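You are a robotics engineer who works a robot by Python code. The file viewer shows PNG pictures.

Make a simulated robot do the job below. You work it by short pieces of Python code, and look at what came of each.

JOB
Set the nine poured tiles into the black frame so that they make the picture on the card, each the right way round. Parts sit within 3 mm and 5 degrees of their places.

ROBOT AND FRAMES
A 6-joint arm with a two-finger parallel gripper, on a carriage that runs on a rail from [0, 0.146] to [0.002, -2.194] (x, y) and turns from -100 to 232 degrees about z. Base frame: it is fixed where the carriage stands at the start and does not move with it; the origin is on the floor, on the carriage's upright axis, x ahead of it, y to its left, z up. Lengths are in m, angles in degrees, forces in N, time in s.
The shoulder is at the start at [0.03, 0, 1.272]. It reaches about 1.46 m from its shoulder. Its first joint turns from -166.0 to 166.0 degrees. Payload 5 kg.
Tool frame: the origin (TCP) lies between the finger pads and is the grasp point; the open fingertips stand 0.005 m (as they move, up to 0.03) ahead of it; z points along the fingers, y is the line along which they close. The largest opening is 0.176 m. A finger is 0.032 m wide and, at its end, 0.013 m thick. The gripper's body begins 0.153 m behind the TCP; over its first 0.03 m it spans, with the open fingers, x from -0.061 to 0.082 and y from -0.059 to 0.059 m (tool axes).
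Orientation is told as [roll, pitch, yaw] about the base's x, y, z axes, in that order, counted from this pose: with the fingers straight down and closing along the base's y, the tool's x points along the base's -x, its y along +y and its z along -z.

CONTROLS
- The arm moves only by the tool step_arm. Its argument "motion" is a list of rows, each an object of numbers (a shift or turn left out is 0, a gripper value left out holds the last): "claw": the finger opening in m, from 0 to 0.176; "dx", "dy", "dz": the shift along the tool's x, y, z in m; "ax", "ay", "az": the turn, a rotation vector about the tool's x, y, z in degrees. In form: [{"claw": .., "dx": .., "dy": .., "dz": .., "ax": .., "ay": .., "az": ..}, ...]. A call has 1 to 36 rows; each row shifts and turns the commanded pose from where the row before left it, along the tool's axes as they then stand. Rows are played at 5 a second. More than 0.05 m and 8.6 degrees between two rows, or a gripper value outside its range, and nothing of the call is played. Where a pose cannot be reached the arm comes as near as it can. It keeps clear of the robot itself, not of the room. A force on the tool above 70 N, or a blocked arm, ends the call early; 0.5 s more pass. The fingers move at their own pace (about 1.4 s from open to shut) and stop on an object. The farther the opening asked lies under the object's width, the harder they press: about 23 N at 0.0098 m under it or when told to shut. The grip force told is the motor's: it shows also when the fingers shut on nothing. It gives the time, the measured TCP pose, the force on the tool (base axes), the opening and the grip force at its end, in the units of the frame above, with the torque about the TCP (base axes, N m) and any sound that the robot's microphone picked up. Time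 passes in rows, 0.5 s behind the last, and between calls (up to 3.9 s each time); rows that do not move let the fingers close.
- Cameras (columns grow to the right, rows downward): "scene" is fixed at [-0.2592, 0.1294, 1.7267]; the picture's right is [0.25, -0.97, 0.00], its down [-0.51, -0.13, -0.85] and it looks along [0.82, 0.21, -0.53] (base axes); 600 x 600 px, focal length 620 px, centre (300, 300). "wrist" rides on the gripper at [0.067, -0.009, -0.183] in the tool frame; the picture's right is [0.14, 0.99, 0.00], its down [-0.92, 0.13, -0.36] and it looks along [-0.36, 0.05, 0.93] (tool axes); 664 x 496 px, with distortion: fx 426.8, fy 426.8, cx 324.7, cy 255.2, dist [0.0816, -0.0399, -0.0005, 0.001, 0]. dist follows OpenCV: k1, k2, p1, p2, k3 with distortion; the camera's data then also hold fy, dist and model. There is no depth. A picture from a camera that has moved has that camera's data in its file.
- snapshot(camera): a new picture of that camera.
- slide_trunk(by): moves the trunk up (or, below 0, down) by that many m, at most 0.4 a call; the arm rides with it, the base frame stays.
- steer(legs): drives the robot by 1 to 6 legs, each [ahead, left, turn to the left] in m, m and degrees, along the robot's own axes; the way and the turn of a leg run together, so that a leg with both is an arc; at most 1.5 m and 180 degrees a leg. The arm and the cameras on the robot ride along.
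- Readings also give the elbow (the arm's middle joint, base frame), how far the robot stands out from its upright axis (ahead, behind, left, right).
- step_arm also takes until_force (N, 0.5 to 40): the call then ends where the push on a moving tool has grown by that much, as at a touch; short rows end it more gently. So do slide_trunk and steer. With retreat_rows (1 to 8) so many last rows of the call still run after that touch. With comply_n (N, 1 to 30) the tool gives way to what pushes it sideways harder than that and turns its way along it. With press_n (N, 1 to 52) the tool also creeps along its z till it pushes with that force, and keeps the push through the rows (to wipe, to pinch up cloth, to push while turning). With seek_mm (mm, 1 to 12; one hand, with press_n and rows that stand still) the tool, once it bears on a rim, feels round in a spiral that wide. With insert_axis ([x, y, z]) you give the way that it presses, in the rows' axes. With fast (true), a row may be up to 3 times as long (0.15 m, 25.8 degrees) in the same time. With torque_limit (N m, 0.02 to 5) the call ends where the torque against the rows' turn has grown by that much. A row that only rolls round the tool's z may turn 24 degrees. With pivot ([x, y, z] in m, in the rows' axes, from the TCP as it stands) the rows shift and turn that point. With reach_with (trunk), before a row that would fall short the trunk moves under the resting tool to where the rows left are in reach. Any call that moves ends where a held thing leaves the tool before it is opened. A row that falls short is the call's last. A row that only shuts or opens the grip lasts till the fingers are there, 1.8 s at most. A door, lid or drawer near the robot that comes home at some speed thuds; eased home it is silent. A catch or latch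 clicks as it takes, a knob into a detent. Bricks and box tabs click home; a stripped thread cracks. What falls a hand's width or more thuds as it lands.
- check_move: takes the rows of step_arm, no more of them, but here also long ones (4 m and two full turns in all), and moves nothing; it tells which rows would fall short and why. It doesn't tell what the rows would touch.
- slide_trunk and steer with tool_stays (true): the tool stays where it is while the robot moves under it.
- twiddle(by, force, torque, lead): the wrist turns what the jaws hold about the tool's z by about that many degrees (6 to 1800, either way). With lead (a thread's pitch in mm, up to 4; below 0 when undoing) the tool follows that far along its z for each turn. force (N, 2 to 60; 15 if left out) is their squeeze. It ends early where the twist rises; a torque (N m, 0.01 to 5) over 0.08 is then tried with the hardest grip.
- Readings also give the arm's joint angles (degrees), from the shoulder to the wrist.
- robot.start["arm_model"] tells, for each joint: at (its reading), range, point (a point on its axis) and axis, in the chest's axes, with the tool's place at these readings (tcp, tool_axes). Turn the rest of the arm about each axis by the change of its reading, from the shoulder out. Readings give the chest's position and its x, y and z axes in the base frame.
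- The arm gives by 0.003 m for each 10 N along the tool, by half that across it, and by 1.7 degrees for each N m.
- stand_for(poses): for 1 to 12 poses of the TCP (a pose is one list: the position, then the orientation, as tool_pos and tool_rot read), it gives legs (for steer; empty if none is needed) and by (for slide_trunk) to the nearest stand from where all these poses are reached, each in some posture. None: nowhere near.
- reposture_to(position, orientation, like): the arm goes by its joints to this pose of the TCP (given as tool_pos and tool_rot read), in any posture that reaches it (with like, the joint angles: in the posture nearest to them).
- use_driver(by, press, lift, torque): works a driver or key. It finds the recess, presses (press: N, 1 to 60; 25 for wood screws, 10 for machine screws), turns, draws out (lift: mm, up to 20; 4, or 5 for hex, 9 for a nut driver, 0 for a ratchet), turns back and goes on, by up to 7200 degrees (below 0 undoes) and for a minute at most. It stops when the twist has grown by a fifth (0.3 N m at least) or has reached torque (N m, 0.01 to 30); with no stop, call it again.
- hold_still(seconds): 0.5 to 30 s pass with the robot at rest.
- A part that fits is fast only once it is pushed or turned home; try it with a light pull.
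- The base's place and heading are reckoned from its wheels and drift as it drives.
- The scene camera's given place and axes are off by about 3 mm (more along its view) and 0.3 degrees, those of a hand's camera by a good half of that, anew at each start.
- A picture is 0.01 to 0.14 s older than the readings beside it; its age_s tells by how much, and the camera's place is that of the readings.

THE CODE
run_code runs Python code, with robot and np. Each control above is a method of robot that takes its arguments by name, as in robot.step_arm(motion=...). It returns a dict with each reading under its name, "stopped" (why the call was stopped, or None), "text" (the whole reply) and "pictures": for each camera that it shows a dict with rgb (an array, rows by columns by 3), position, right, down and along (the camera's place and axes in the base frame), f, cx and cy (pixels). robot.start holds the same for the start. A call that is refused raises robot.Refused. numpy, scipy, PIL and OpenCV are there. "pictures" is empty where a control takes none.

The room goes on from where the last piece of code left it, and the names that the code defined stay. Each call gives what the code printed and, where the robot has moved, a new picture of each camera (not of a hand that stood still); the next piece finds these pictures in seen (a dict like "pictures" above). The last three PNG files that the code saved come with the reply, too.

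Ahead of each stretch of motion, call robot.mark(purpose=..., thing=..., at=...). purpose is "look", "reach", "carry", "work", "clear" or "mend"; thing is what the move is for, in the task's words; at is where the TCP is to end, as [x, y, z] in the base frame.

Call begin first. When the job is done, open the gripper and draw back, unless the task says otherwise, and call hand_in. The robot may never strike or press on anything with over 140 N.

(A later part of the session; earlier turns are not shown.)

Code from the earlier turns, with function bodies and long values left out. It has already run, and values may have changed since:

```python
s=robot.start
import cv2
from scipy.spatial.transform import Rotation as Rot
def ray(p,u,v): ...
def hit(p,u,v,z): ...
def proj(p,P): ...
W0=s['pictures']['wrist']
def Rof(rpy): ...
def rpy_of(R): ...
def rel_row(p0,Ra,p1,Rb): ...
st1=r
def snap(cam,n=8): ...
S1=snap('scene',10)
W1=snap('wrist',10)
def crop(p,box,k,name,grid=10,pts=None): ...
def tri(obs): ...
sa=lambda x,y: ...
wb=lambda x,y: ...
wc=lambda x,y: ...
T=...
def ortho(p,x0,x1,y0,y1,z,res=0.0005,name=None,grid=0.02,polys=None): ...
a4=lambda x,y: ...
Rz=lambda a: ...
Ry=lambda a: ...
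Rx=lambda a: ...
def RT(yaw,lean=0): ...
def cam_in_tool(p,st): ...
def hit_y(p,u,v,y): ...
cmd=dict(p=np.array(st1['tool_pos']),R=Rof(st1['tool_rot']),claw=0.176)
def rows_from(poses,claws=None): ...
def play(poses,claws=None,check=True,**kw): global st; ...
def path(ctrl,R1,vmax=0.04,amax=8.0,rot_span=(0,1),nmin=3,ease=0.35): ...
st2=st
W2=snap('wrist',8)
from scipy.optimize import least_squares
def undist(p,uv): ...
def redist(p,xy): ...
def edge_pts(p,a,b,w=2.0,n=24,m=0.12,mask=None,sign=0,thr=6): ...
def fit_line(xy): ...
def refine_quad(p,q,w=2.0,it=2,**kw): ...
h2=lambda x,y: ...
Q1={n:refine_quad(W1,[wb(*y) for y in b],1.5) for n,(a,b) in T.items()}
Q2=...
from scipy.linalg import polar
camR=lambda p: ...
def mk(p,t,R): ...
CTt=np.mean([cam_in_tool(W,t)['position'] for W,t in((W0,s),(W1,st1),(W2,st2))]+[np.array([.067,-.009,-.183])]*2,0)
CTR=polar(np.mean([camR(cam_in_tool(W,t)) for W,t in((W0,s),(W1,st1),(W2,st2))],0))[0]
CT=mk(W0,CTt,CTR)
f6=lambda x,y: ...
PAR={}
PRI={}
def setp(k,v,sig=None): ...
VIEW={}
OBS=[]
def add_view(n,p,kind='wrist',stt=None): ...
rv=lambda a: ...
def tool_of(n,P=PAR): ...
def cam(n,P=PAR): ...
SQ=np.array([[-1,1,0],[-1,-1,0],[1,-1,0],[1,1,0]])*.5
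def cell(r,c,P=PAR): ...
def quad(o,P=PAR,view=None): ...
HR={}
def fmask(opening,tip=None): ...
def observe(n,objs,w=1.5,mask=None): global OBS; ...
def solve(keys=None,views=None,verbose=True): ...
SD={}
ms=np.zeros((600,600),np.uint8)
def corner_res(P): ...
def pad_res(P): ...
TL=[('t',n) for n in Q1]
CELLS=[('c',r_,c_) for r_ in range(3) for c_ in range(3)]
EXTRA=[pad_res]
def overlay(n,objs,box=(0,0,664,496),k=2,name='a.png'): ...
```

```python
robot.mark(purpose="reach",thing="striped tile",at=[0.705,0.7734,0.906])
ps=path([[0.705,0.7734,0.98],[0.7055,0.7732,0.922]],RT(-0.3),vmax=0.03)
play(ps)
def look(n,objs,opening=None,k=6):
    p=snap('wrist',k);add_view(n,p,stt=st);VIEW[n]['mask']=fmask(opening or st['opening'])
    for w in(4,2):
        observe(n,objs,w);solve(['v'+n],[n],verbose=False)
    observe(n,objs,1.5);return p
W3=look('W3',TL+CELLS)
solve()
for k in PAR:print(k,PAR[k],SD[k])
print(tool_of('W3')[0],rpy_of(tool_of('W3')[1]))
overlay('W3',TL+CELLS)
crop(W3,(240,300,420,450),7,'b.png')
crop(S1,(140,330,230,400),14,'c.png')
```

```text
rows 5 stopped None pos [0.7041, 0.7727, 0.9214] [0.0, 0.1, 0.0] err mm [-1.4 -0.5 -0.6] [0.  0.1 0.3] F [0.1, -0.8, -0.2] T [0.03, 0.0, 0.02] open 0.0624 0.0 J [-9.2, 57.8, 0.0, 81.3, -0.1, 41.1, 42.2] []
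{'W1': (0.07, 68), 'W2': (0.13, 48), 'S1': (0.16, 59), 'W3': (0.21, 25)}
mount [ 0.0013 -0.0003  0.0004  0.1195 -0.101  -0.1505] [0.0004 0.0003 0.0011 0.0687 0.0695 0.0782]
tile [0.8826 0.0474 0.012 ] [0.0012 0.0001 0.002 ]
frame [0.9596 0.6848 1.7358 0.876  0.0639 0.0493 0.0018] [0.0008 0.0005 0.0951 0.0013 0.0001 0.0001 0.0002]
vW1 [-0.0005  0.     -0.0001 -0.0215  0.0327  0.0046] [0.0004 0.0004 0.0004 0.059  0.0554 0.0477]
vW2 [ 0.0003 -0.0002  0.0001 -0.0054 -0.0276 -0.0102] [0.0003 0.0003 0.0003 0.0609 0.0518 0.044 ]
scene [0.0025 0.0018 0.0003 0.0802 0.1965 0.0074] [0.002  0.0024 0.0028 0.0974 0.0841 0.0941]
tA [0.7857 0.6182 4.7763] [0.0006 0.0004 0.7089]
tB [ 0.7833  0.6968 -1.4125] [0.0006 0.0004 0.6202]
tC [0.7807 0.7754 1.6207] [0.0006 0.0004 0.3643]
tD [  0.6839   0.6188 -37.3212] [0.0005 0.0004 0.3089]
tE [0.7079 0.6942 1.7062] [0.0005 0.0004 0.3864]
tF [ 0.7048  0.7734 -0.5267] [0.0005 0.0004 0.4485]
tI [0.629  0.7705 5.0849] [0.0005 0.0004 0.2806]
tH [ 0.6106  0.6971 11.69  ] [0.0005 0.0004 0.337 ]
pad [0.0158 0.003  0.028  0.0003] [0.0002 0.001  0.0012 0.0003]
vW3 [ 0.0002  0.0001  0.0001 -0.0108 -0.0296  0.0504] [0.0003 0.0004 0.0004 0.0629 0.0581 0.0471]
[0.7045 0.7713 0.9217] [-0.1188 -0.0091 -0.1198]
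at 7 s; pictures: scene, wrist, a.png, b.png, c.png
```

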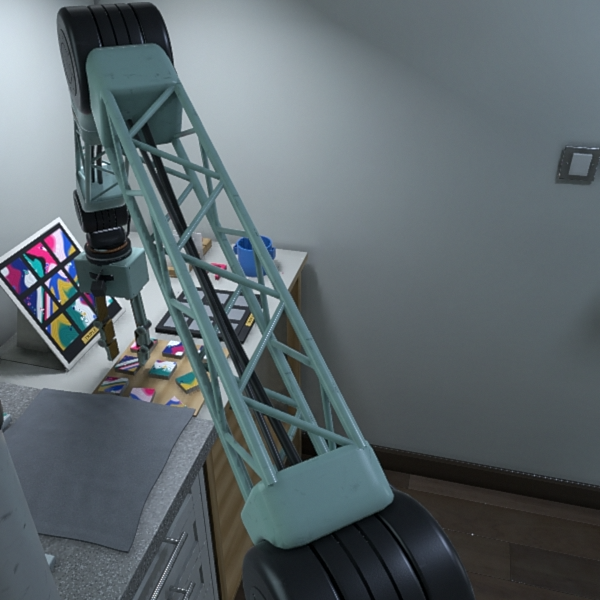

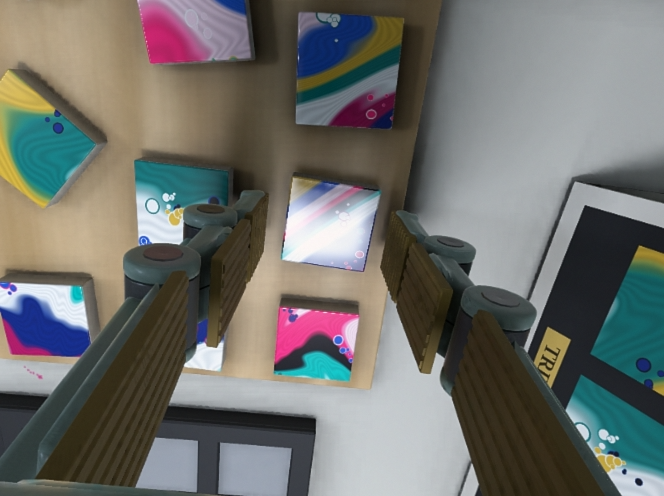

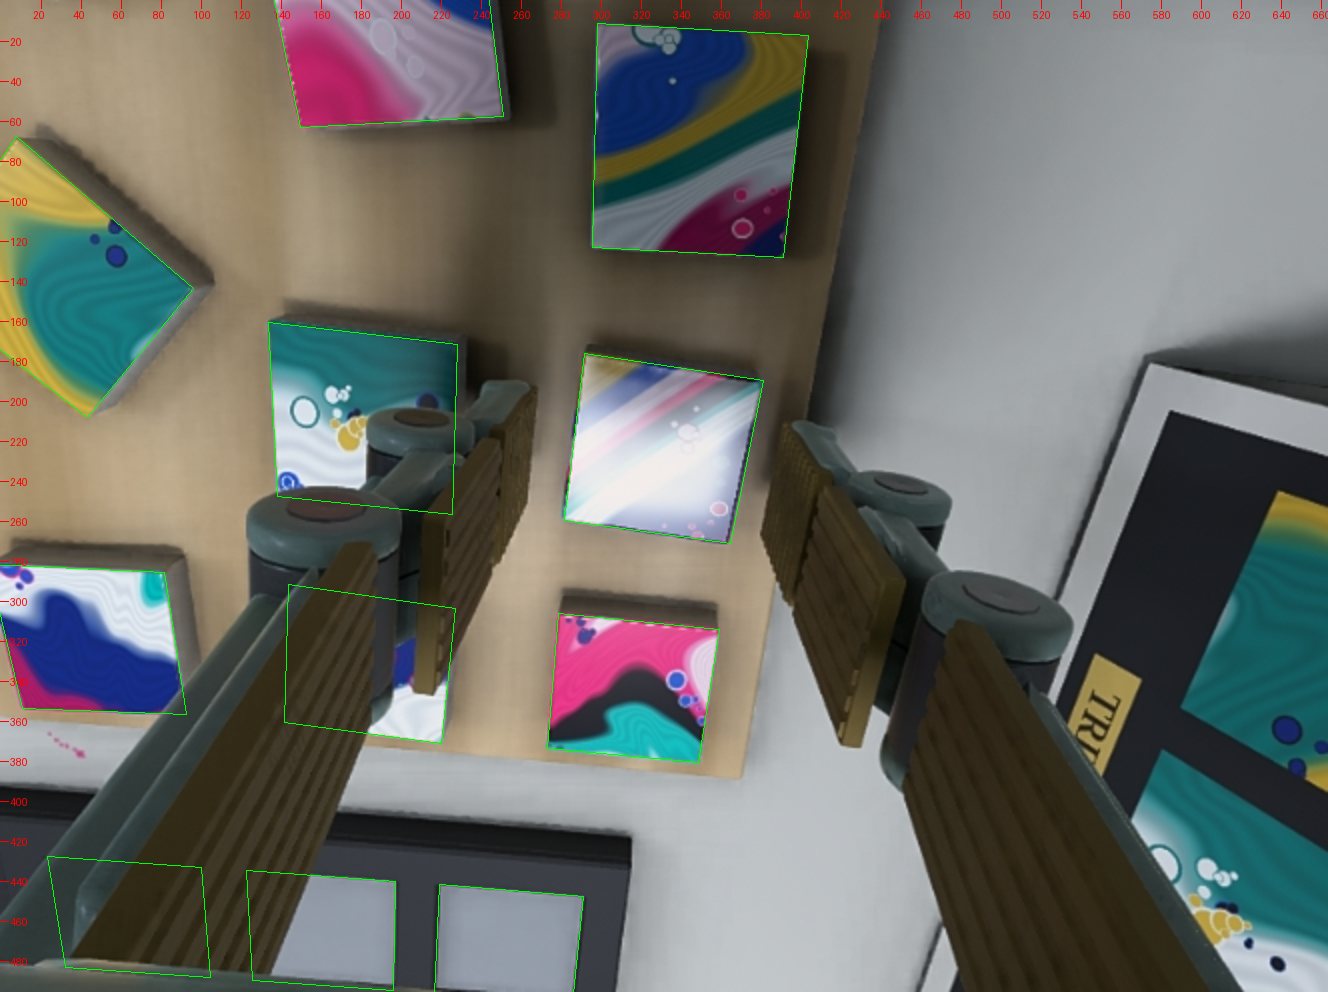

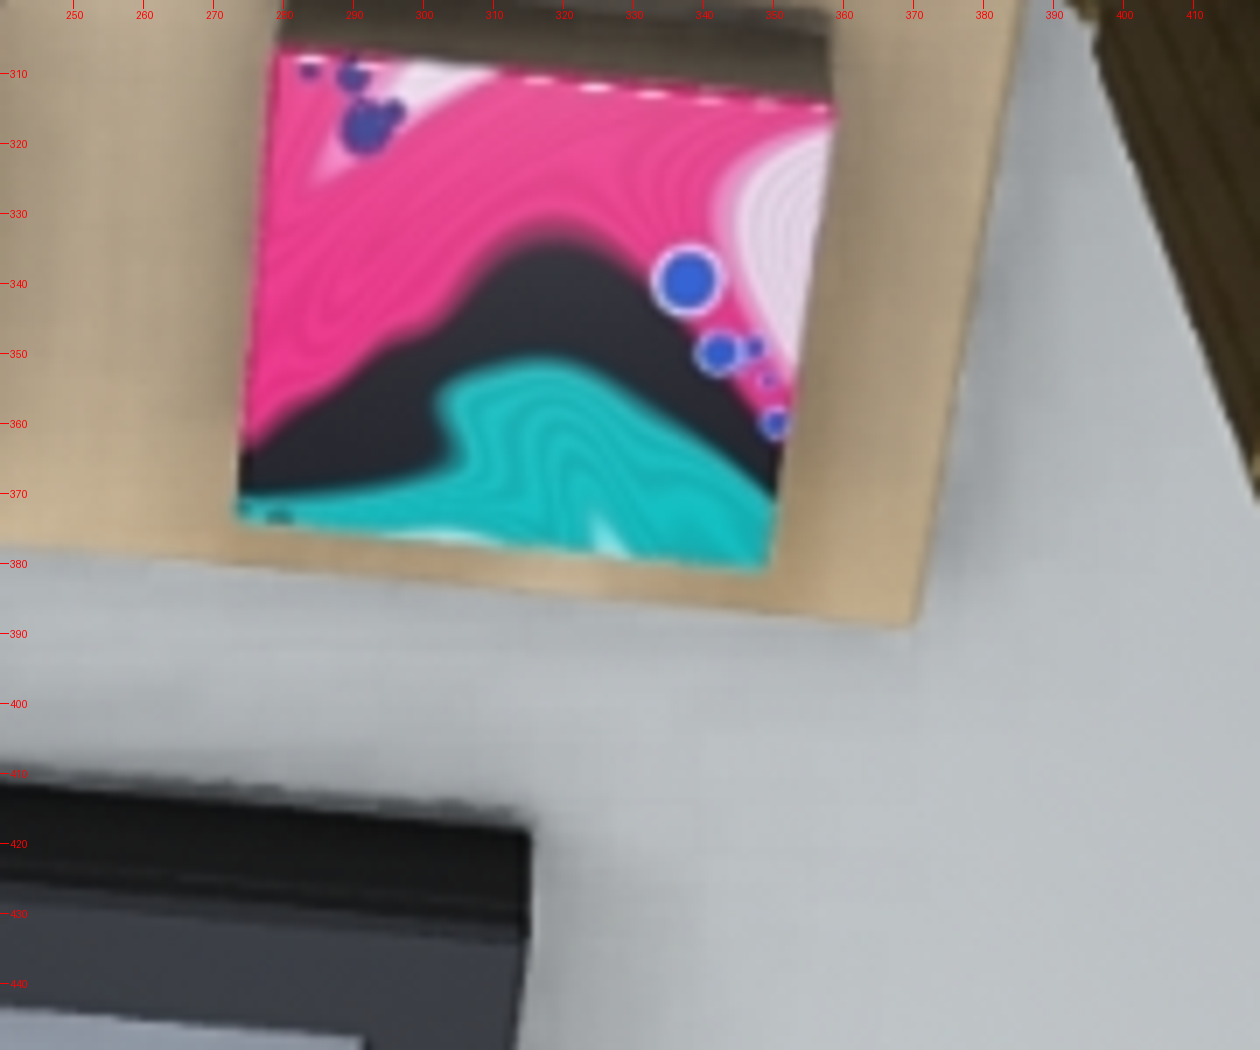

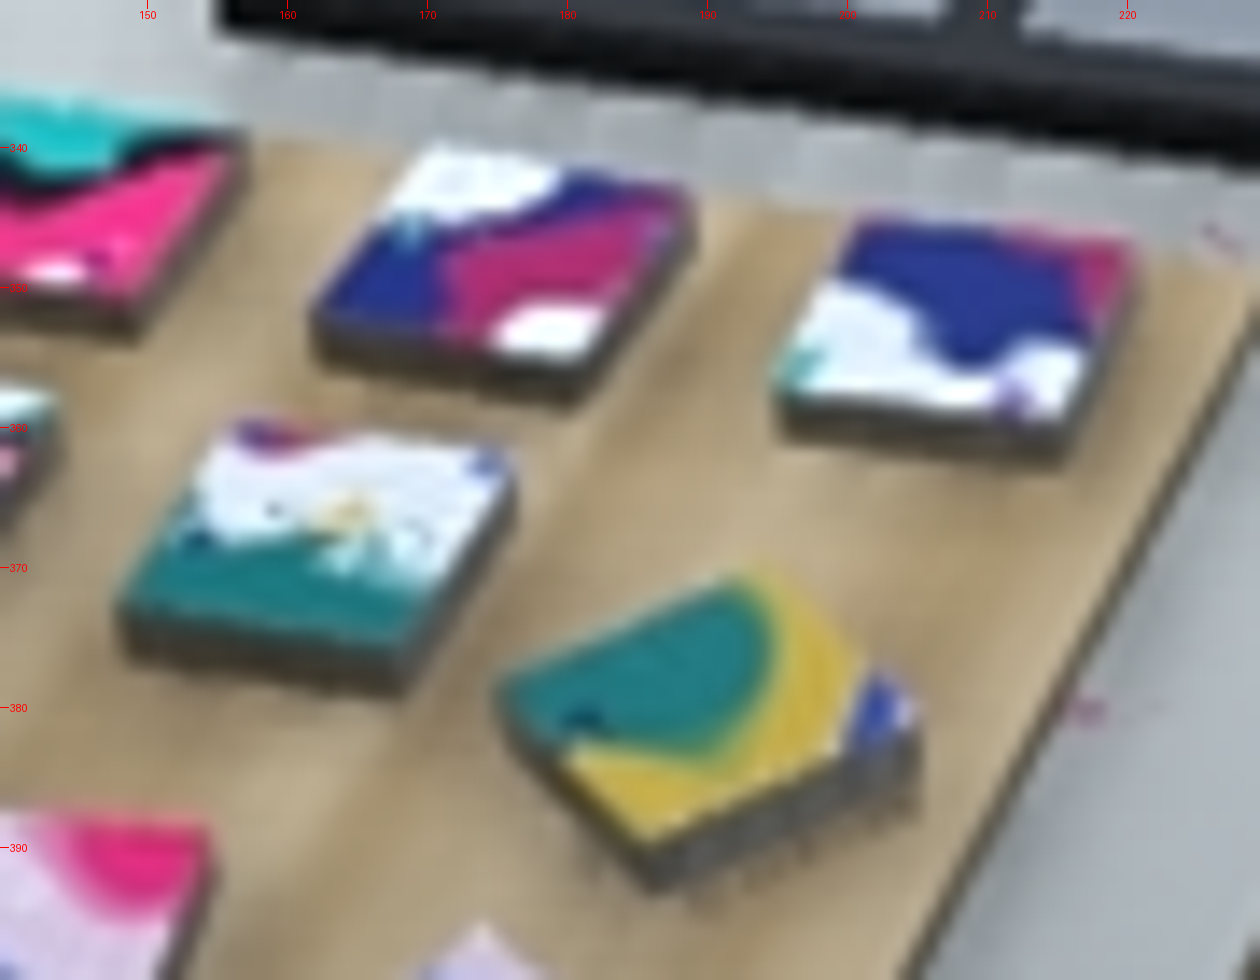

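```python
c3=cam('W3')
def depth_of(c,Ptop,uv):
    hs=np.arange(0,0.03,0.0001);d=np.linalg.norm(proj(c,Ptop-np.outer(hs,[0,0,1]))-uv,axis=1);return hs[d.argmin()],d.min()
print(depth_of(c3,quad(('t','A'))[0],h2(185,553)),depth_of(c3,quad(('t','D'))[0],h2(213,283)),depth_of(c3,quad(('t','C'))[0],(240+828/7-.5,300+36/7-.5)))
Pt=hit(c3,240+527/7-.5,300+941/7-.5,0.877);print(Pt,depth_of(c3,Pt,(240+529/7-.5,300+918/7-.5)),depth_of(c3,Pt,(240+531/7-.5,300+829/7-.5)))
print('desk spots',tri([(cam('W1'),wc(864,719)),(cam('W2'),(130+1289/6-.5,330+748/6-.5))]),tri([(cam('W1'),wb(57,773)),(c3,h2(81,753))]))
print('board',tri([(cam('W1'),wb(696,1161)),(cam('W2'),h2(772,657)),(c3,(240+916/7-.5,300+628/7-.5))]))
print('frame corner',tri([(cam('W1'),wc(1081,488)),(cam('W2'),(130+1287/6-.5,330+200/6-.5)),(c3,(240+527/7-.5,300+941/7-.5))]))
# profile through the pockets along x in W2
c2=cam('W2');xs=np.arange(-0.04,0.04,0.0005);P=cell(0,0)+np.outer(xs,Rz(1.74)[:,0])
v=np.mean([cv2.remap(W2['avg'],*[proj(c2,P+dy*Rz(1.74)[:,1])[None,:,i].astype(np.float32) for i in(0,1)],cv2.INTER_CUBIC)[0].mean(1) for dy in np.linspace(-.018,.018,20)],0)
print([(round(a*1000,1),int(b)) for a,b in zip(xs,v) if 0.02<abs(a)<0.03])
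```

```text
(np.float64(0.0122), np.float64(1.338973769638944)) (np.float64(0.0103), np.float64(0.5930996692946412)) (np.float64(0.0122), np.float64(0.0625811123789255))
[0.8533 0.7849 0.877 ] (np.float64(0.0029000000000000002), np.float64(0.17551758325722955)) (np.float64(0.0148), np.float64(0.021439276715807108))
desk spots (array([0.9744, 0.8049, 0.861 ]), [array([-0.,  0.]), array([-0., -0.])]) (array([0.844 , 0.5972, 0.8605]), [array([ 0., -0.]), array([-0. ,  0.1])])
board (array([0.8169, 0.817 , 0.8706]), [array([ 0.2, -0.4]), array([0. , 0.8]), array([-0.1, -0.1])])
frame corner (array([0.8545, 0.785 , 0.8753]), [array([-0. ,  0.3]), array([-0.2, -0.1]), array([ 0.1, -0.5])])
[(np.float64(-30.0), 67), (np.float64(-29.5), 67), (np.float64(-29.0), 67), (np.float64(-28.5), 67), (np.float64(-28.0), 67), (np.float64(-27.5), 66), (np.float64(-27.0), 65), (np.float64(-26.5), 63), (np.float64(-26.0), 63), (np.float64(-25.5), 70), (np.float64(-25.0), 89), (np.float64(-24.5), 116), (np.float64(-24.0), 139), (np.float64(-23.5), 149), (np.float64(-23.0), 150), (np.float64(-22.5), 148), (np.float64(-22.0), 148), (np.float64(-21.5), 148), (np.float64(-21.0), 148), (np.float64(-20.5), 148), (np.float64(20.0), 147), (np.float64(20.5), 148), (np.float64(21.0), 150), (np.float64(21.5), 151), (np.float64(22.0), 139), (np.float64(22.5), 110), (np.float64(23.0), 71), (np.float64(23.5), 39), (np.float64(24.0), 24), (np.float64(24.5), 25), (np.float64(25.0), 35), (np.float64(25.5), 45), (np.float64(26.0), 49), (np.float64(26.5), 52), (np.float64(27.0), 56), (np.float64(27.5), 60), (np.float64(28.0), 63), (np.float64(28.5), 63), (np.float64(29.0), 63), (np.float64(29.5), 63)]
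at 7 s; pictures: none, as the robot has not moved
```

```python
def read_res(P):
    out=[]
    for n,V in VIEW.items():
        if V['kind']=='wrist' and V['st'] is not None:
            t,R=tool_of(n,P);E=R@Rof(V['st']['tool_rot']).T
            out+=[(t-V['st']['tool_pos'])/0.0005,np.degrees([E[2,1],E[0,2],E[1,0]])/0.08]
    return np.concatenate(out)
EXTRA=[pad_res,read_res]
PRI['frame'][0][6]=0.003;PRI['frame'][1][6]=0.0001
solve();print(PAR['mount'],PAR['frame'],PAR['tile'],PAR['tF'])
t,R=tool_of('W3');print(t,rpy_of(R))
tgt=np.array([*PAR['tF'][:2],PAR['tile'][0]+0.0225])
g=cmd['p']+tgt-t;Rg=RT(-0.5)
robot.mark(purpose="reach",thing="striped tile",at=[float(x) for x in tgt])
play([(g+[0,0,0.006],Rg),(g,Rg),(g,Rg)],[None,None,0.037])
W4=snap('wrist',6);add_view('W4',W4,stt=st)
crop(W4,(230,150,440,320),6,'a.png')
```

```text
{'W1': (0.08, 68), 'W2': (0.18, 48), 'S1': (0.18, 59), 'W3': (0.23, 25)}
[ 0.0012 -0.0004  0.0003  0.0926 -0.0491 -0.1318] [0.9593 0.6851 1.7018 0.8759 0.0638 0.0498 0.0028] [0.8823 0.0474 0.012 ] [ 0.7045  0.7738 -0.5047]
[0.7043 0.7717 0.9216] [-0.0727  0.0208 -0.0975]
rows 3 stopped None pos [0.7041, 0.7754, 0.9052] [-0.1, 0.1, -0.5] err mm [-1.6  0.1 -0.1] [-0.1  0.1  0. ] F [0.1, 0.6, -1.0] T [-0.03, -0.03, 0.04] open 0.0484 22.5 J [-9.3, 59.0, 0.0, 80.8, -0.1, 40.4, 42.8] []
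at 9 s; pictures: scene, wrist, a.png
```

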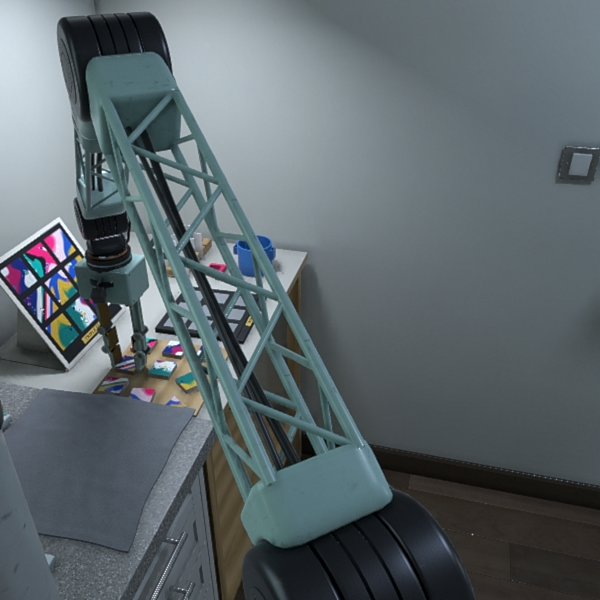

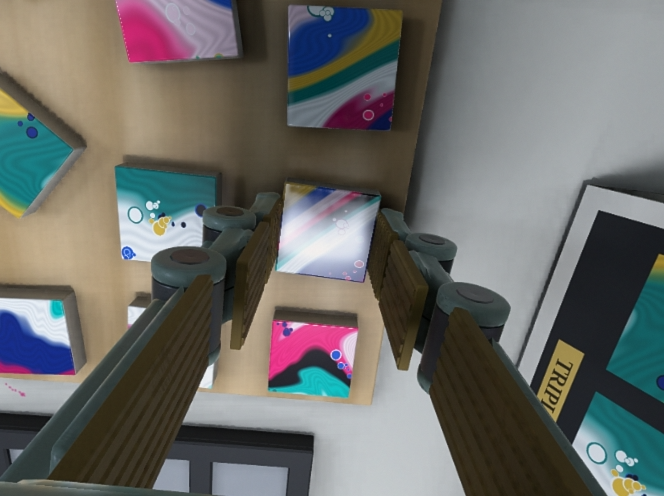

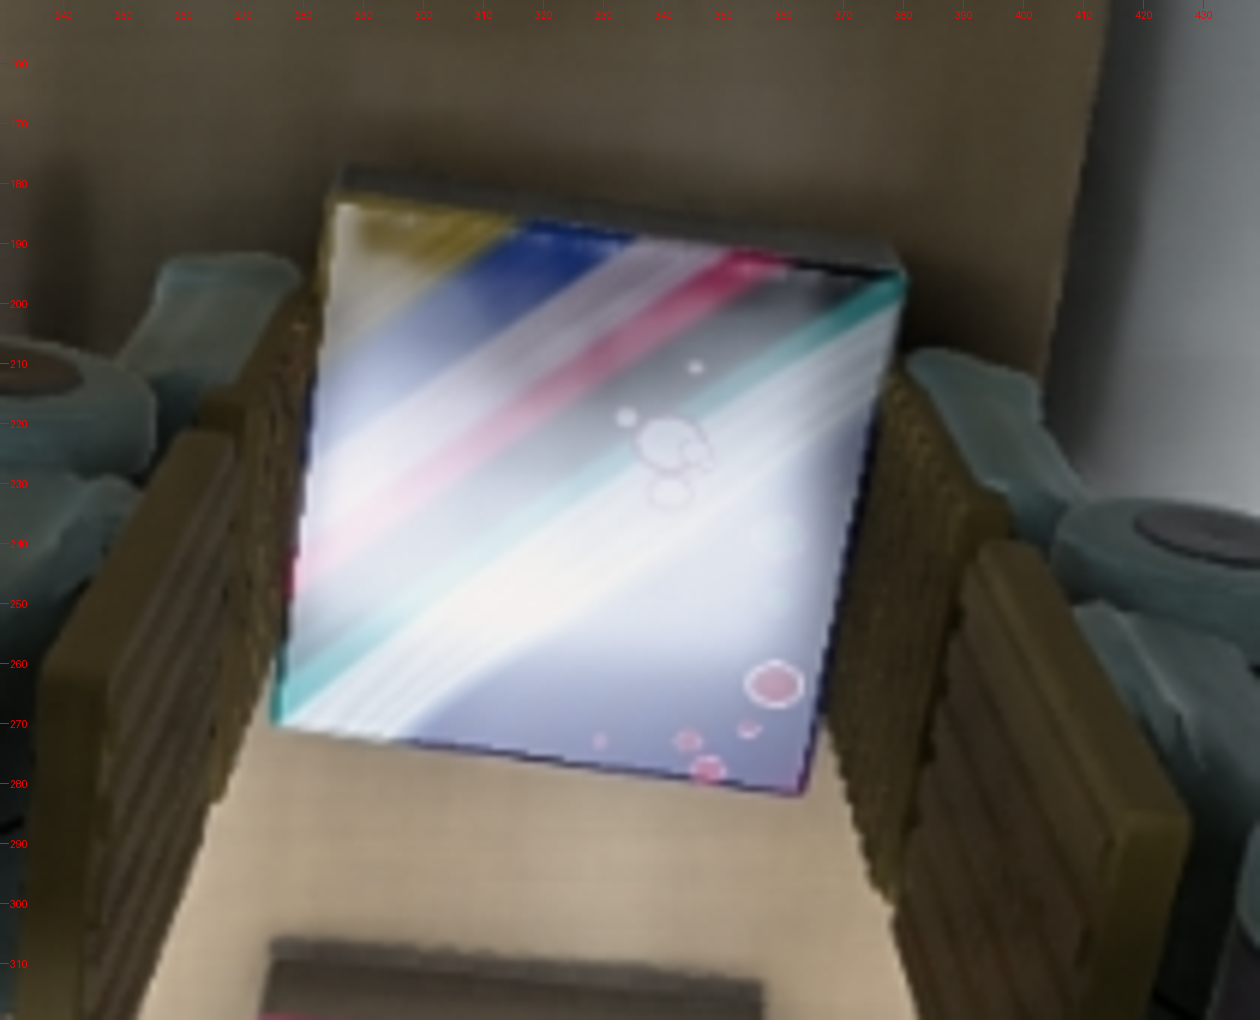

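```python
def fit_view(n,objs,ws=(4,2)):
    VIEW[n]['mask']=fmask(VIEW[n]['st']['opening'])
    if HELD: cv2.fillConvexPoly(VIEW[n]['mask'],cv2.convexHull(np.int32(proj(cam(n),np.r_[(lambda Q:Q.mean(0)+(Q-Q.mean(0))*1.15)(quad(('h',HELD),view=n)),(lambda Q:Q.mean(0)+(Q-Q.mean(0))*1.15-[0,0,.012])(quad(('h',HELD),view=n))]))),1)
    for w in ws:
        observe(n,objs,w);solve(['v'+n],[n],verbose=False)
    observe(n,objs,1.5);solve(['v'+n],[n])
def fit_held(n,name,ws=(3,1.5,1.25)):
    z=np.zeros((496,664),np.uint8)
    for w in ws:
        observe(n,[('h',name)],w,mask=z);solve(['h'+name],[n],verbose=False)
    print('held',PAR['h'+name],SD['h'+name])
def take(n,name,yaw):
    global HELD
    t,R=tool_of(n);HR[name]=R.T@Rz(yaw);c=R.T@(quad(('t',name)).mean(0)-t);c[1]=0
    setp('h'+name,[*c,0,0,0],np.array([.002,.001,.0003,.15,.15,.4]));TL.remove(('t',name));HELD=name
HELD=None
fit_view('W4',[o for o in TL if o[1]!='F']+CELLS);take('W4','F',-0.5);fit_held('W4','F')
print(tool_of('W4')[0]-cmd['p'])
BIAS=np.array([-0.0012,-0.0005,-0.0003])
c=cell(1,0);hov=np.array([c[0],c[1],0.919])-BIAS
robot.mark(purpose="carry",thing="striped tile",at=[float(c[0]),float(c[1]),0.908])
ps=path([cmd['p']+[0,0,0.08],hov+[0,0,0.06],hov],RT(91.7),vmax=0.035,rot_span=(0.08,0.95),ease=0.45)
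play(ps)
W5=snap('wrist',6);add_view('W5',W5,stt=st);fit_view('W5',TL+CELLS);fit_held('W5','F')
overlay('W5',TL+CELLS+[('h','F')])
```

```text
{'W4': (0.18, 19)}
held [0.0004 0.0006 0.0233 0.0014 0.021  0.0438] [0.0002 0.0001 0.0003 0.1497 0.1489 0.3113]
[-0.0013 -0.0012  0.0003]
rows 20 stopped None pos [0.8967, 0.683, 0.9189] [0.0, 0.0, 91.8] err mm [ 0.  -0.7 -0.4] [0.  0.  0.1] F [-0.7, 0.5, -0.7] T [0.01, -0.02, 0.02] open 0.0484 22.3 J [1.8, 66.0, 0.0, 60.6, 0.0, 53.5, -60.7] []
{'W5': (0.31, 32)}
held [-0.0001  0.      0.0232  0.0049  0.0105 -0.2182] [0.0002 0.0001 0.0003 0.1494 0.1484 0.2939]
at 13 s; pictures: scene, wrist, a.png
```

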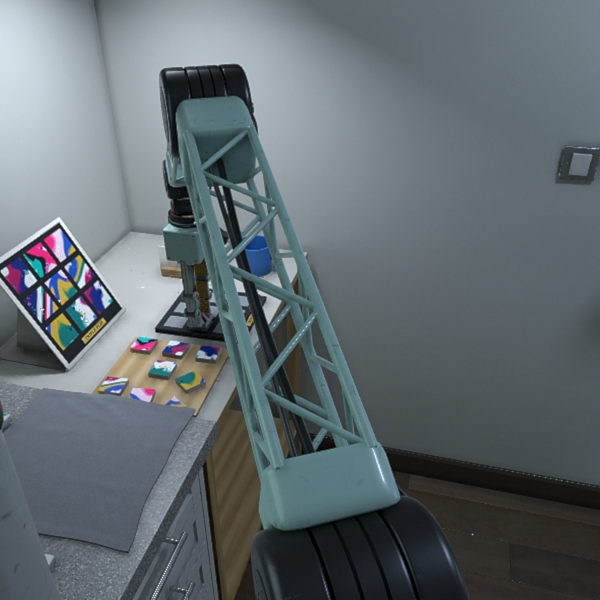

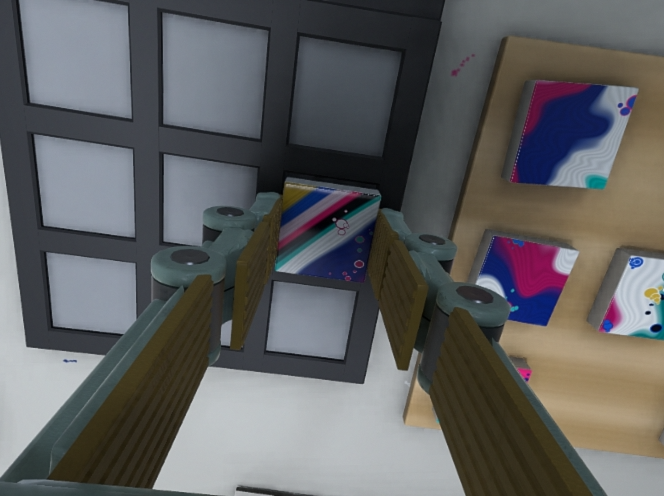

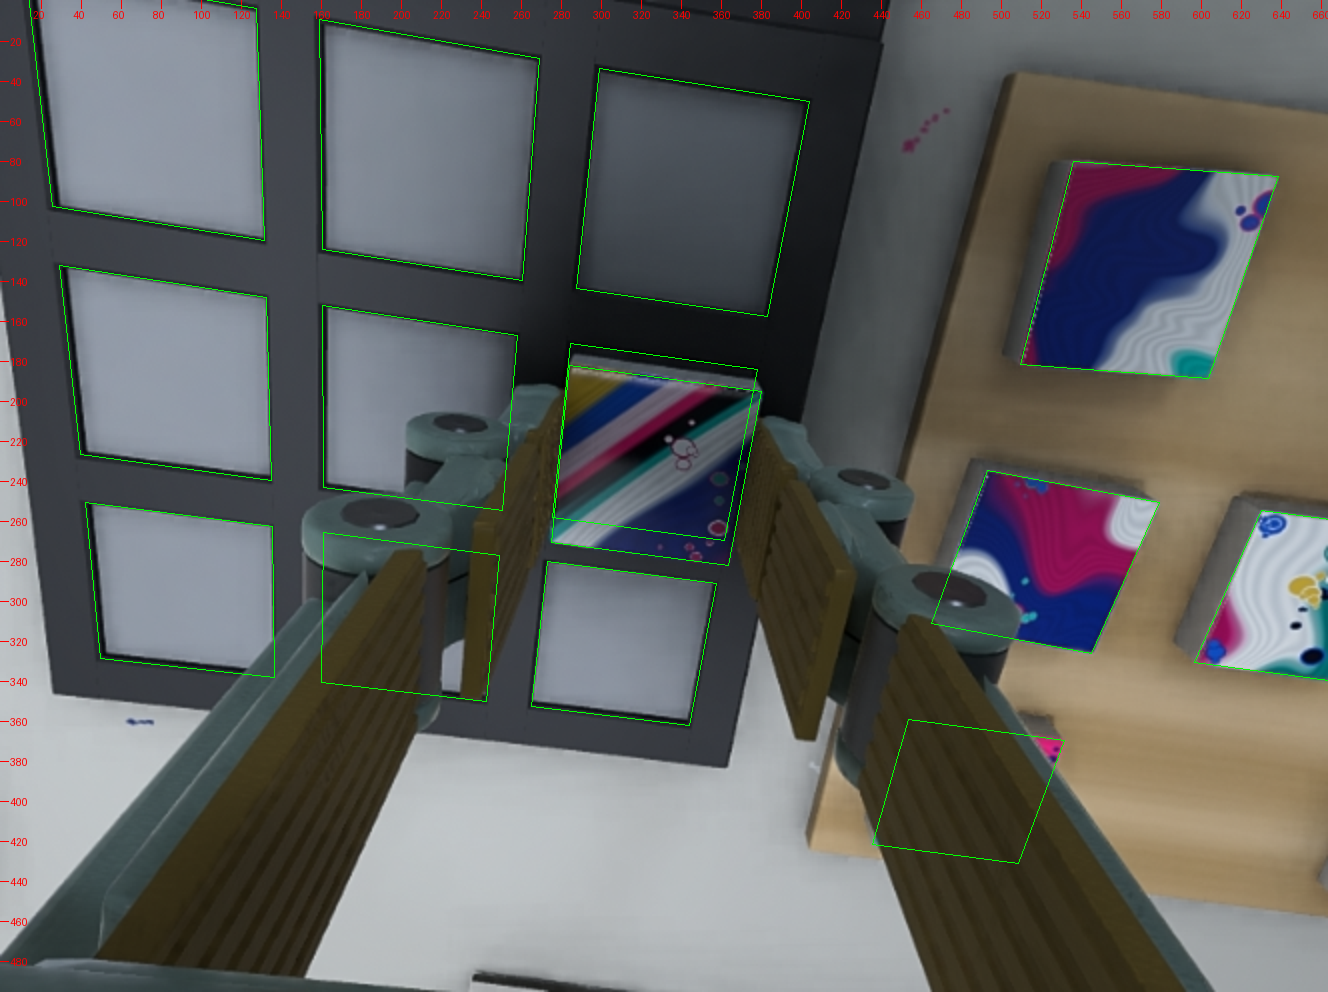

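```python
OBS=[b for b in OBS if not(b[0]=='W4' and b[4][0]=='h')]
g=dict(W5);g['rgb']=(255*np.clip(W5['avg']/190,0,1)**0.6).astype(np.uint8)
crop(g,(100,0,450,200),4,'a.png',20)
crop(g,(0,110,180,360),5,'b.png',20)
```

```text
at 13 s; pictures: a.png, b.png
```

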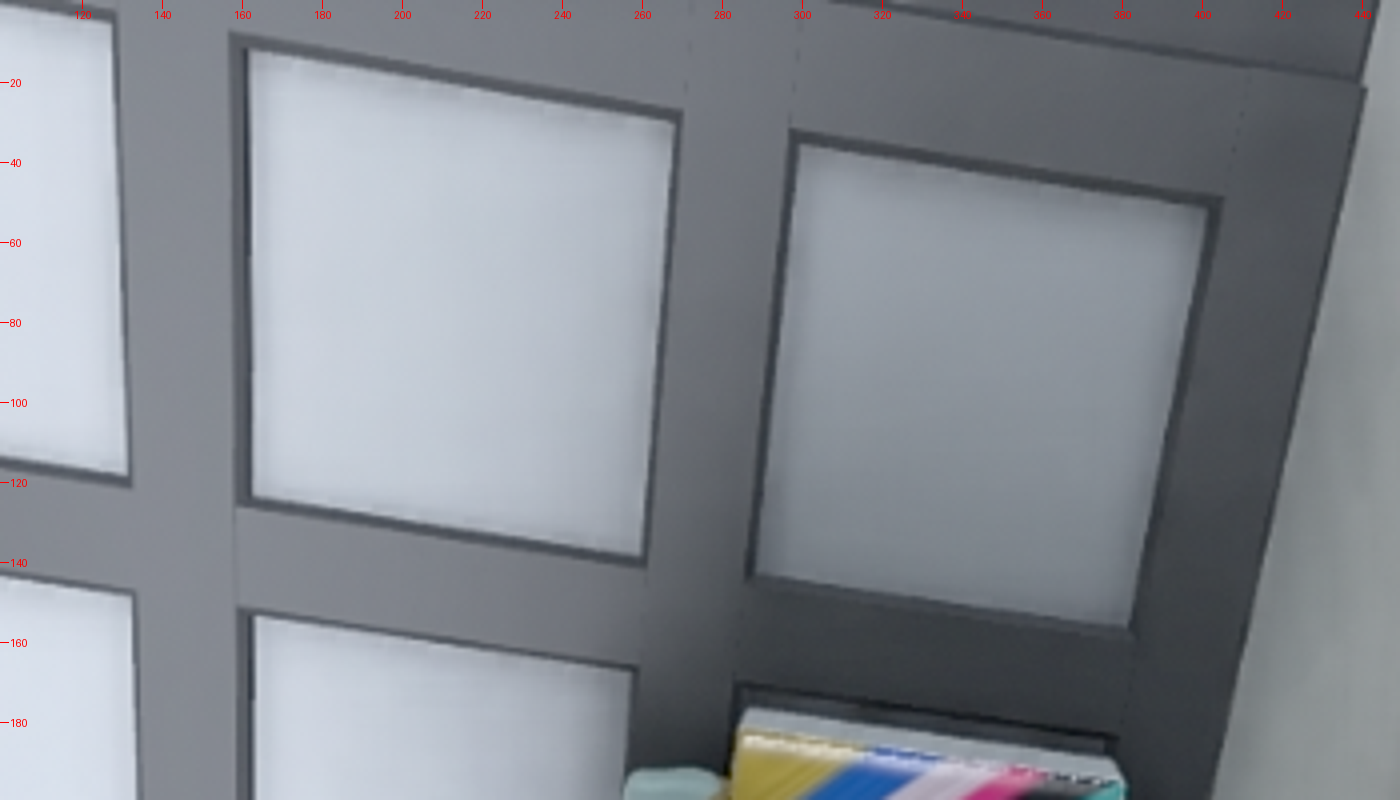

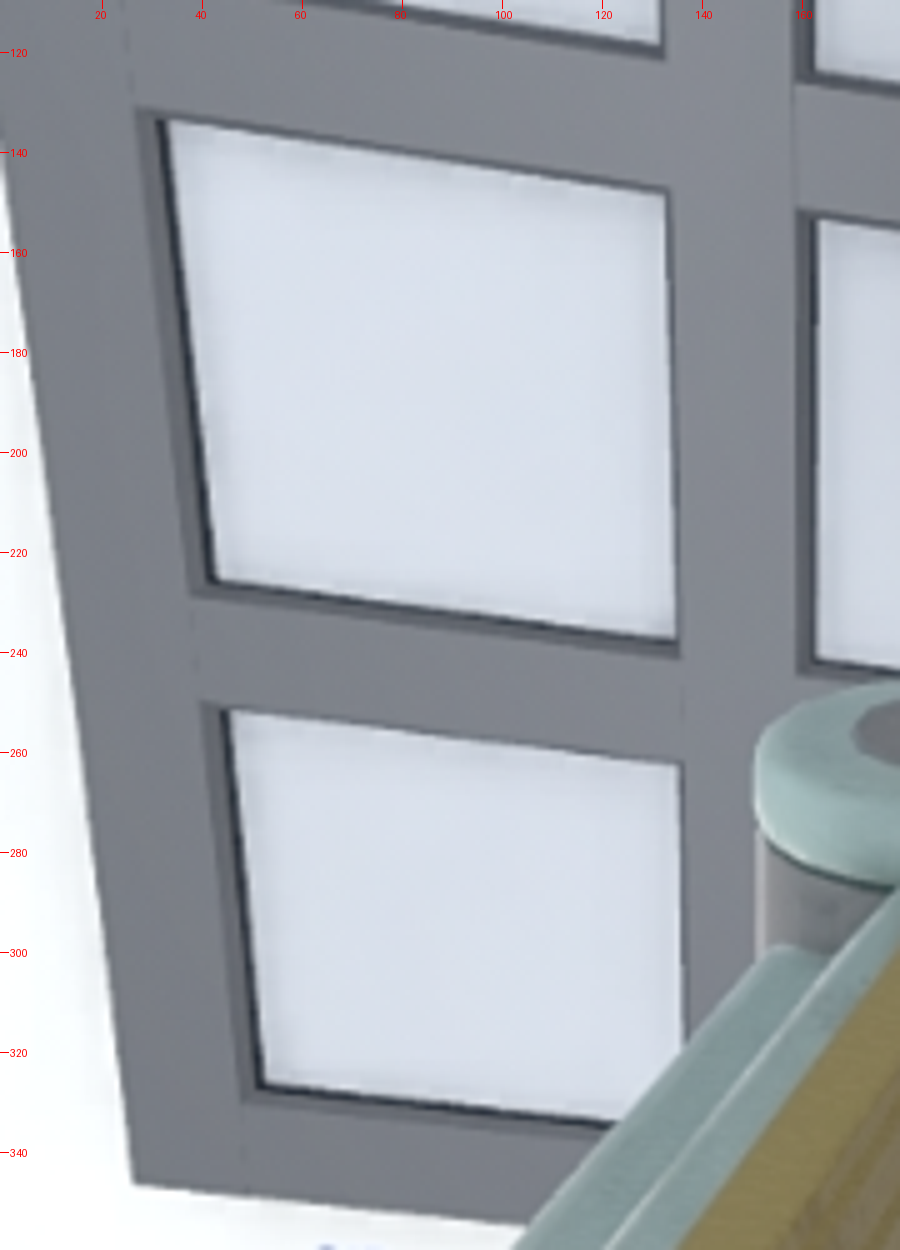

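```python
PRI['frame'][0][6]=0.0016;PRI['frame'][1][6]=0.0005
solve();
for n in('W1','W2','W3','W4','W5'):observe(n,CELLS,1.5)
raw,obs=solve()
for k in PAR:print(k,PAR[k],SD[k])
def held_err(n,name,rc):
    Q=quad(('h',name),view=n);c=cell(*rc);d=Q[2]+Q[3]-Q[0]-Q[1];nrm=np.cross(d,Q[0]+Q[3]-Q[1]-Q[2]);nrm/=np.linalg.norm(nrm)
    yaw=(np.degrees(np.arctan2(d[1],d[0]))-PAR['frame'][2]+45)%90-45
    bot=Q.mean(0)-0.012*nrm;e=bot-(c-[0,0,PAR['frame'][6]])
    print('tile bottom - pocket floor mm',(e*1000).round(2),'yaw',round(yaw,2),'normal',nrm.round(3),'tool-cmd',((tool_of(n)[0]-cmd['p'])*1000).round(1));return e,yaw
e,yw=held_err('W5','F',(1,0))
print([(b[4],b[2],round(float(np.median(r_)),2)) for r_,b in zip(raw,obs) if b[0]=='W5'])
for n in('W2','W3','W4','W5'):print(n,(tool_of(n)[0]-VIEW[n]['cmd'][0])*1000)
```

```text
{'W1': (0.07, 68), 'W2': (0.14, 48), 'S1': (0.17, 59), 'W3': (0.19, 25), 'W4': (0.15, 19), 'W5': (0.12, 36)}
{'W1': (0.07, 68), 'W2': (0.14, 49), 'S1': (0.17, 59), 'W3': (0.19, 25), 'W4': (0.15, 19), 'W5': (0.12, 36)}
mount [ 0.0009 -0.      0.0001  0.1686 -0.0173 -0.1188] [0.0003 0.0002 0.0006 0.0462 0.0453 0.0607]
tile [0.8821 0.0474 0.012 ] [0.0006 0.0001 0.002 ]
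frame [0.9602 0.6852 1.718  0.8749 0.0639 0.0493 0.0019] [0.0003 0.0003 0.0675 0.0007 0.0001 0.0001 0.0001]
vW1 [-0.0006  0.0005 -0.0003  0.019   0.0187 -0.0022] [0.0003 0.0003 0.0003 0.0424 0.04   0.0322]
vW2 [ 0.0003  0.0003 -0.0001  0.0332 -0.0096  0.0169] [0.0002 0.0002 0.0002 0.0465 0.039  0.0285]
scene [ 0.0028  0.0023  0.0013  0.086   0.2652 -0.0225] [0.0017 0.0024 0.0028 0.0967 0.0761 0.0821]
tA [0.7858 0.6183 4.8382] [0.0003 0.0003 0.3229]
tB [ 0.7833  0.6971 -1.1631] [0.0003 0.0002 0.4071]
tC [0.7807 0.7759 1.696 ] [0.0003 0.0002 0.2738]
tD [  0.6839   0.6191 -37.3259] [0.0003 0.0003 0.2531]
tE [0.7078 0.6946 1.6548] [0.0002 0.0002 0.2681]
tF [ 0.7048  0.7739 -0.3877] [0.0003 0.0002 0.4709]
tI [0.6289 0.7711 5.1428] [0.0003 0.0003 0.2241]
tH [ 0.6105  0.6975 11.5963] [0.0003 0.0003 0.2817]
pad [0.0158 0.0027 0.0276 0.0002] [0.0001 0.0007 0.001  0.0002]
vW3 [ 0.0001  0.0006 -0.0002  0.041   0.0148  0.0807] [0.0002 0.0002 0.0002 0.0478 0.0447 0.0319]
vW4 [-0.0005  0.0006 -0.0005  0.0313  0.0329  0.0754] [0.0002 0.0002 0.0002 0.0484 0.0443 0.0336]
hF [-0.0003  0.0001  0.0232  0.0055  0.01   -0.2008] [0.0003 0.0002 0.0003 0.1494 0.1485 0.2966]
vW5 [ 0.0007  0.      0.0007 -0.0679 -0.0869  0.0071] [0.0003 0.0003 0.0002 0.0461 0.0442 0.0335]
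tile bottom - pocket floor mm [-0.83  0.06 10.61] yaw 0.23 normal [ 0.004 -0.001  1.   ] tool-cmd [-1.  -0.6 -0.4]
[(('t', 'A'), 0, -0.07), (('t', 'A'), 1, 0.37), (('t', 'A'), 2, 0.15), (('t', 'A'), 3, 0.1), (('t', 'B'), 0, -0.02), (('t', 'B'), 1, 0.06), (('t', 'E'), 1, 0.0), (('t', 'E'), 2, -0.23), (('t', 'E'), 3, 0.01), (('h', 'F'), 0, -0.95), (('h', 'F'), 1, -0.02), (('h', 'F'), 2, -0.03), (('h', 'F'), 3, -0.02), (('c', 0, 0), 0, -0.02), (('c', 0, 0), 1, 0.03), (('c', 0, 0), 2, 0.11), (('c', 0, 0), 3, -0.14), (('c', 0, 2), 1, -0.2), (('c', 0, 2), 2, 0.03), (('c', 1, 1), 1, 0.02), (('c', 1, 1), 2, -0.15), (('c', 1, 2), 0, -0.23), (('c', 1, 2), 1, -0.04), (('c', 1, 2), 2, -0.0), (('c', 1, 2), 3, -0.03), (('c', 2, 0), 0, -0.08), (('c', 2, 0), 1, -0.01), (('c', 2, 0), 2, 0.03), (('c', 2, 0), 3, -0.11), (('c', 2, 1), 0, 0.05), (('c', 2, 1), 1, -0.07), (('c', 2, 1), 2, -0.2), (('c', 2, 1), 3, 0.03), (('c', 2, 2), 0, -0.14), (('c', 2, 2), 2, -0.18), (('c', 2, 2), 3, 0.09)]
W2 [-0.9439  1.199  -0.2706]
W3 [-1.0803 -1.41   -0.6683]
W4 [-1.2311 -1.0737  0.0082]
W5 [-1.0457 -0.6291 -0.4365]
at 13 s; pictures: none, as the robot has not moved
```

```python
def lower(e,yw,extra=0.0006,Rn=None):
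    g=cmd['p']-e-[0,0,extra];Rg=Rz(-yw)@cmd['R'] if Rn is None else Rn
    h=cmd['p'][2]-g[2]
    return play([(g+[0,0,max(0.6*h,0.0055)],Rg),(g+[0,0,0.0035],Rg),(g+[0,0,0.0015],Rg),(g,Rg)])
lower(e+[0,-0.0002,0],yw*0.6)
W6=snap('wrist',4);add_view('W6',W6,stt=st);fit_view('W6',TL+CELLS);OBS=[b for b in OBS if b[4][0]!='h'];fit_held('W6','F');held_err('W6','F',(1,0))
def gam(p):
    g=dict(p);g['rgb']=(255*np.clip(p['avg']/230,0,1)**0.6).astype(np.uint8);return g
crop(gam(W6),(230,150,440,320),6,'a.png')
```

```text
rows 4 stopped None pos [0.896, 0.6831, 0.9074] [0.0, 0.0, 91.7] err mm [-1.5 -0.7 -0.7] [0.   0.   0.14] F [0.2, 0.0, -0.4] T [-0.01, 0.0, 0.02] open 0.0484 22.7 J [1.9, 66.6, 0.0, 60.5, 0.1, 52.9, -60.8] []
{'W6': (0.11, 31)}
held [-0.0003  0.0001  0.0233  0.0034  0.0201 -0.2106] [0.0002 0.0001 0.0003 0.1495 0.1486 0.2963]
tile bottom - pocket floor mm [ 0.06 -0.52  0.23] yaw 0.22 normal [ 0.003 -0.     1.   ] tool-cmd [-1.  -1.4  0.4]
at 14 s; pictures: scene, wrist, a.png
```

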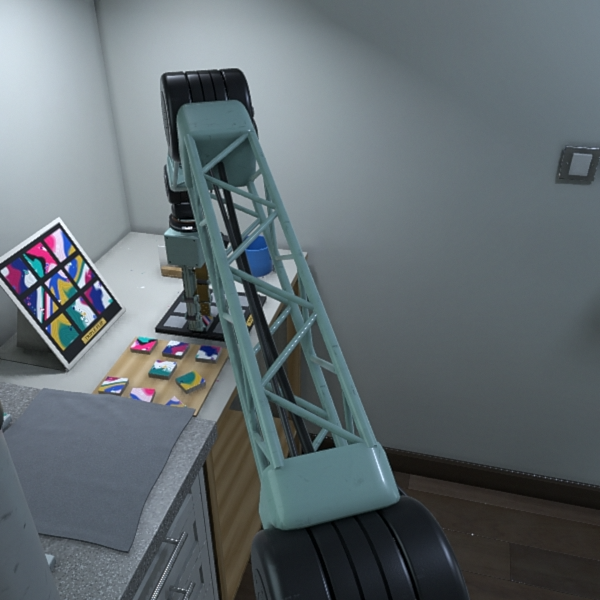

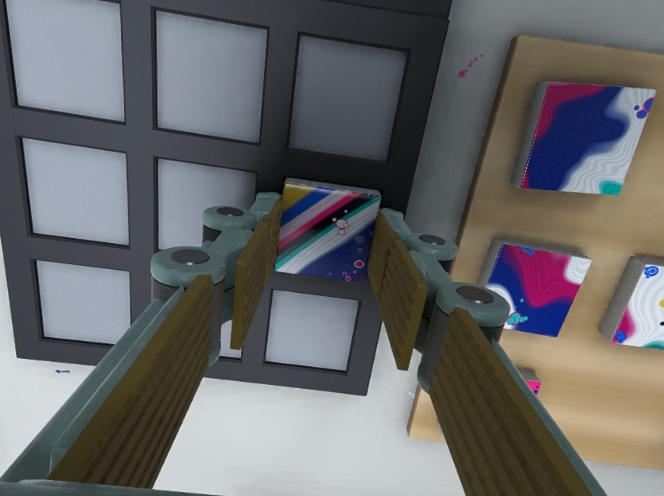

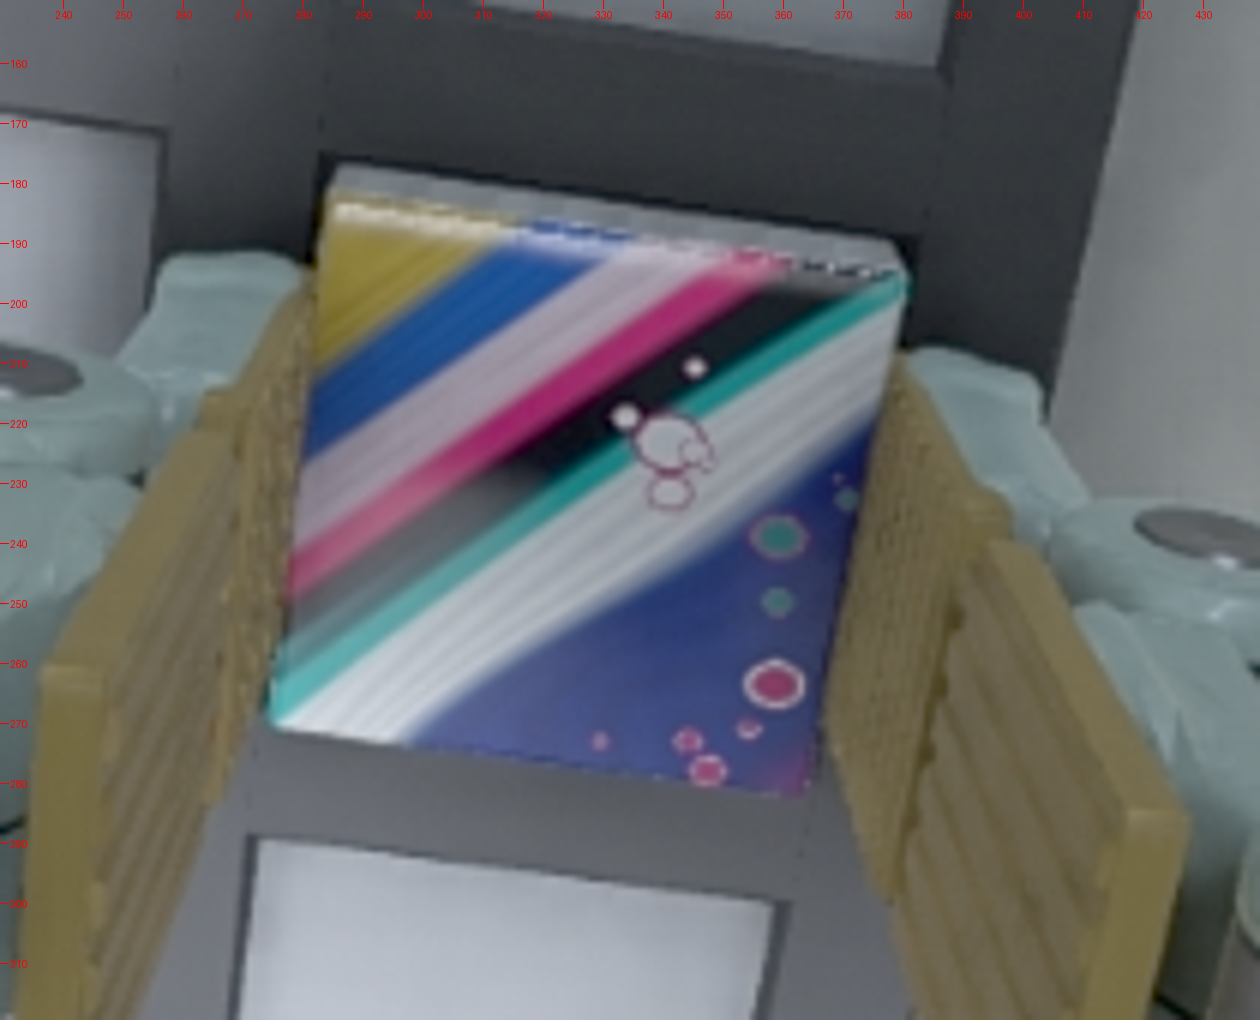

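```python
g=cmd['p']+[0,0.0003,-0.0013]
play([(g,cmd['R'])])
W7=snap('wrist',4);add_view('W7',W7,stt=st);fit_view('W7',TL+CELLS);OBS=[b for b in OBS if b[4][0]!='h'];fit_held('W7','F');held_err('W7','F',(1,0))
```

```text
rows 1 stopped None pos [0.8961, 0.6831, 0.9073] [0.0, 0.0, 91.7] err mm [-1.4 -1.   0.5] [0.   0.   0.14] F [-1.1, 0.6, 2.3] T [-0.04, 0.01, -0.01] open 0.0484 21.9 J [1.9, 66.6, 0.0, 60.4, 0.0, 53.0, -60.8] []
{'W7': (0.12, 31)}
held [-0.0003  0.0001  0.0232  0.0013  0.0144 -0.1803] [0.0002 0.0001 0.0003 0.1494 0.1484 0.2949]
tile bottom - pocket floor mm [ 0.07 -0.51  0.28] yaw 0.19 normal [ 0.003 -0.     1.   ] tool-cmd [-1.  -1.7  1.7]
at 15 s; pictures: scene, wrist
```

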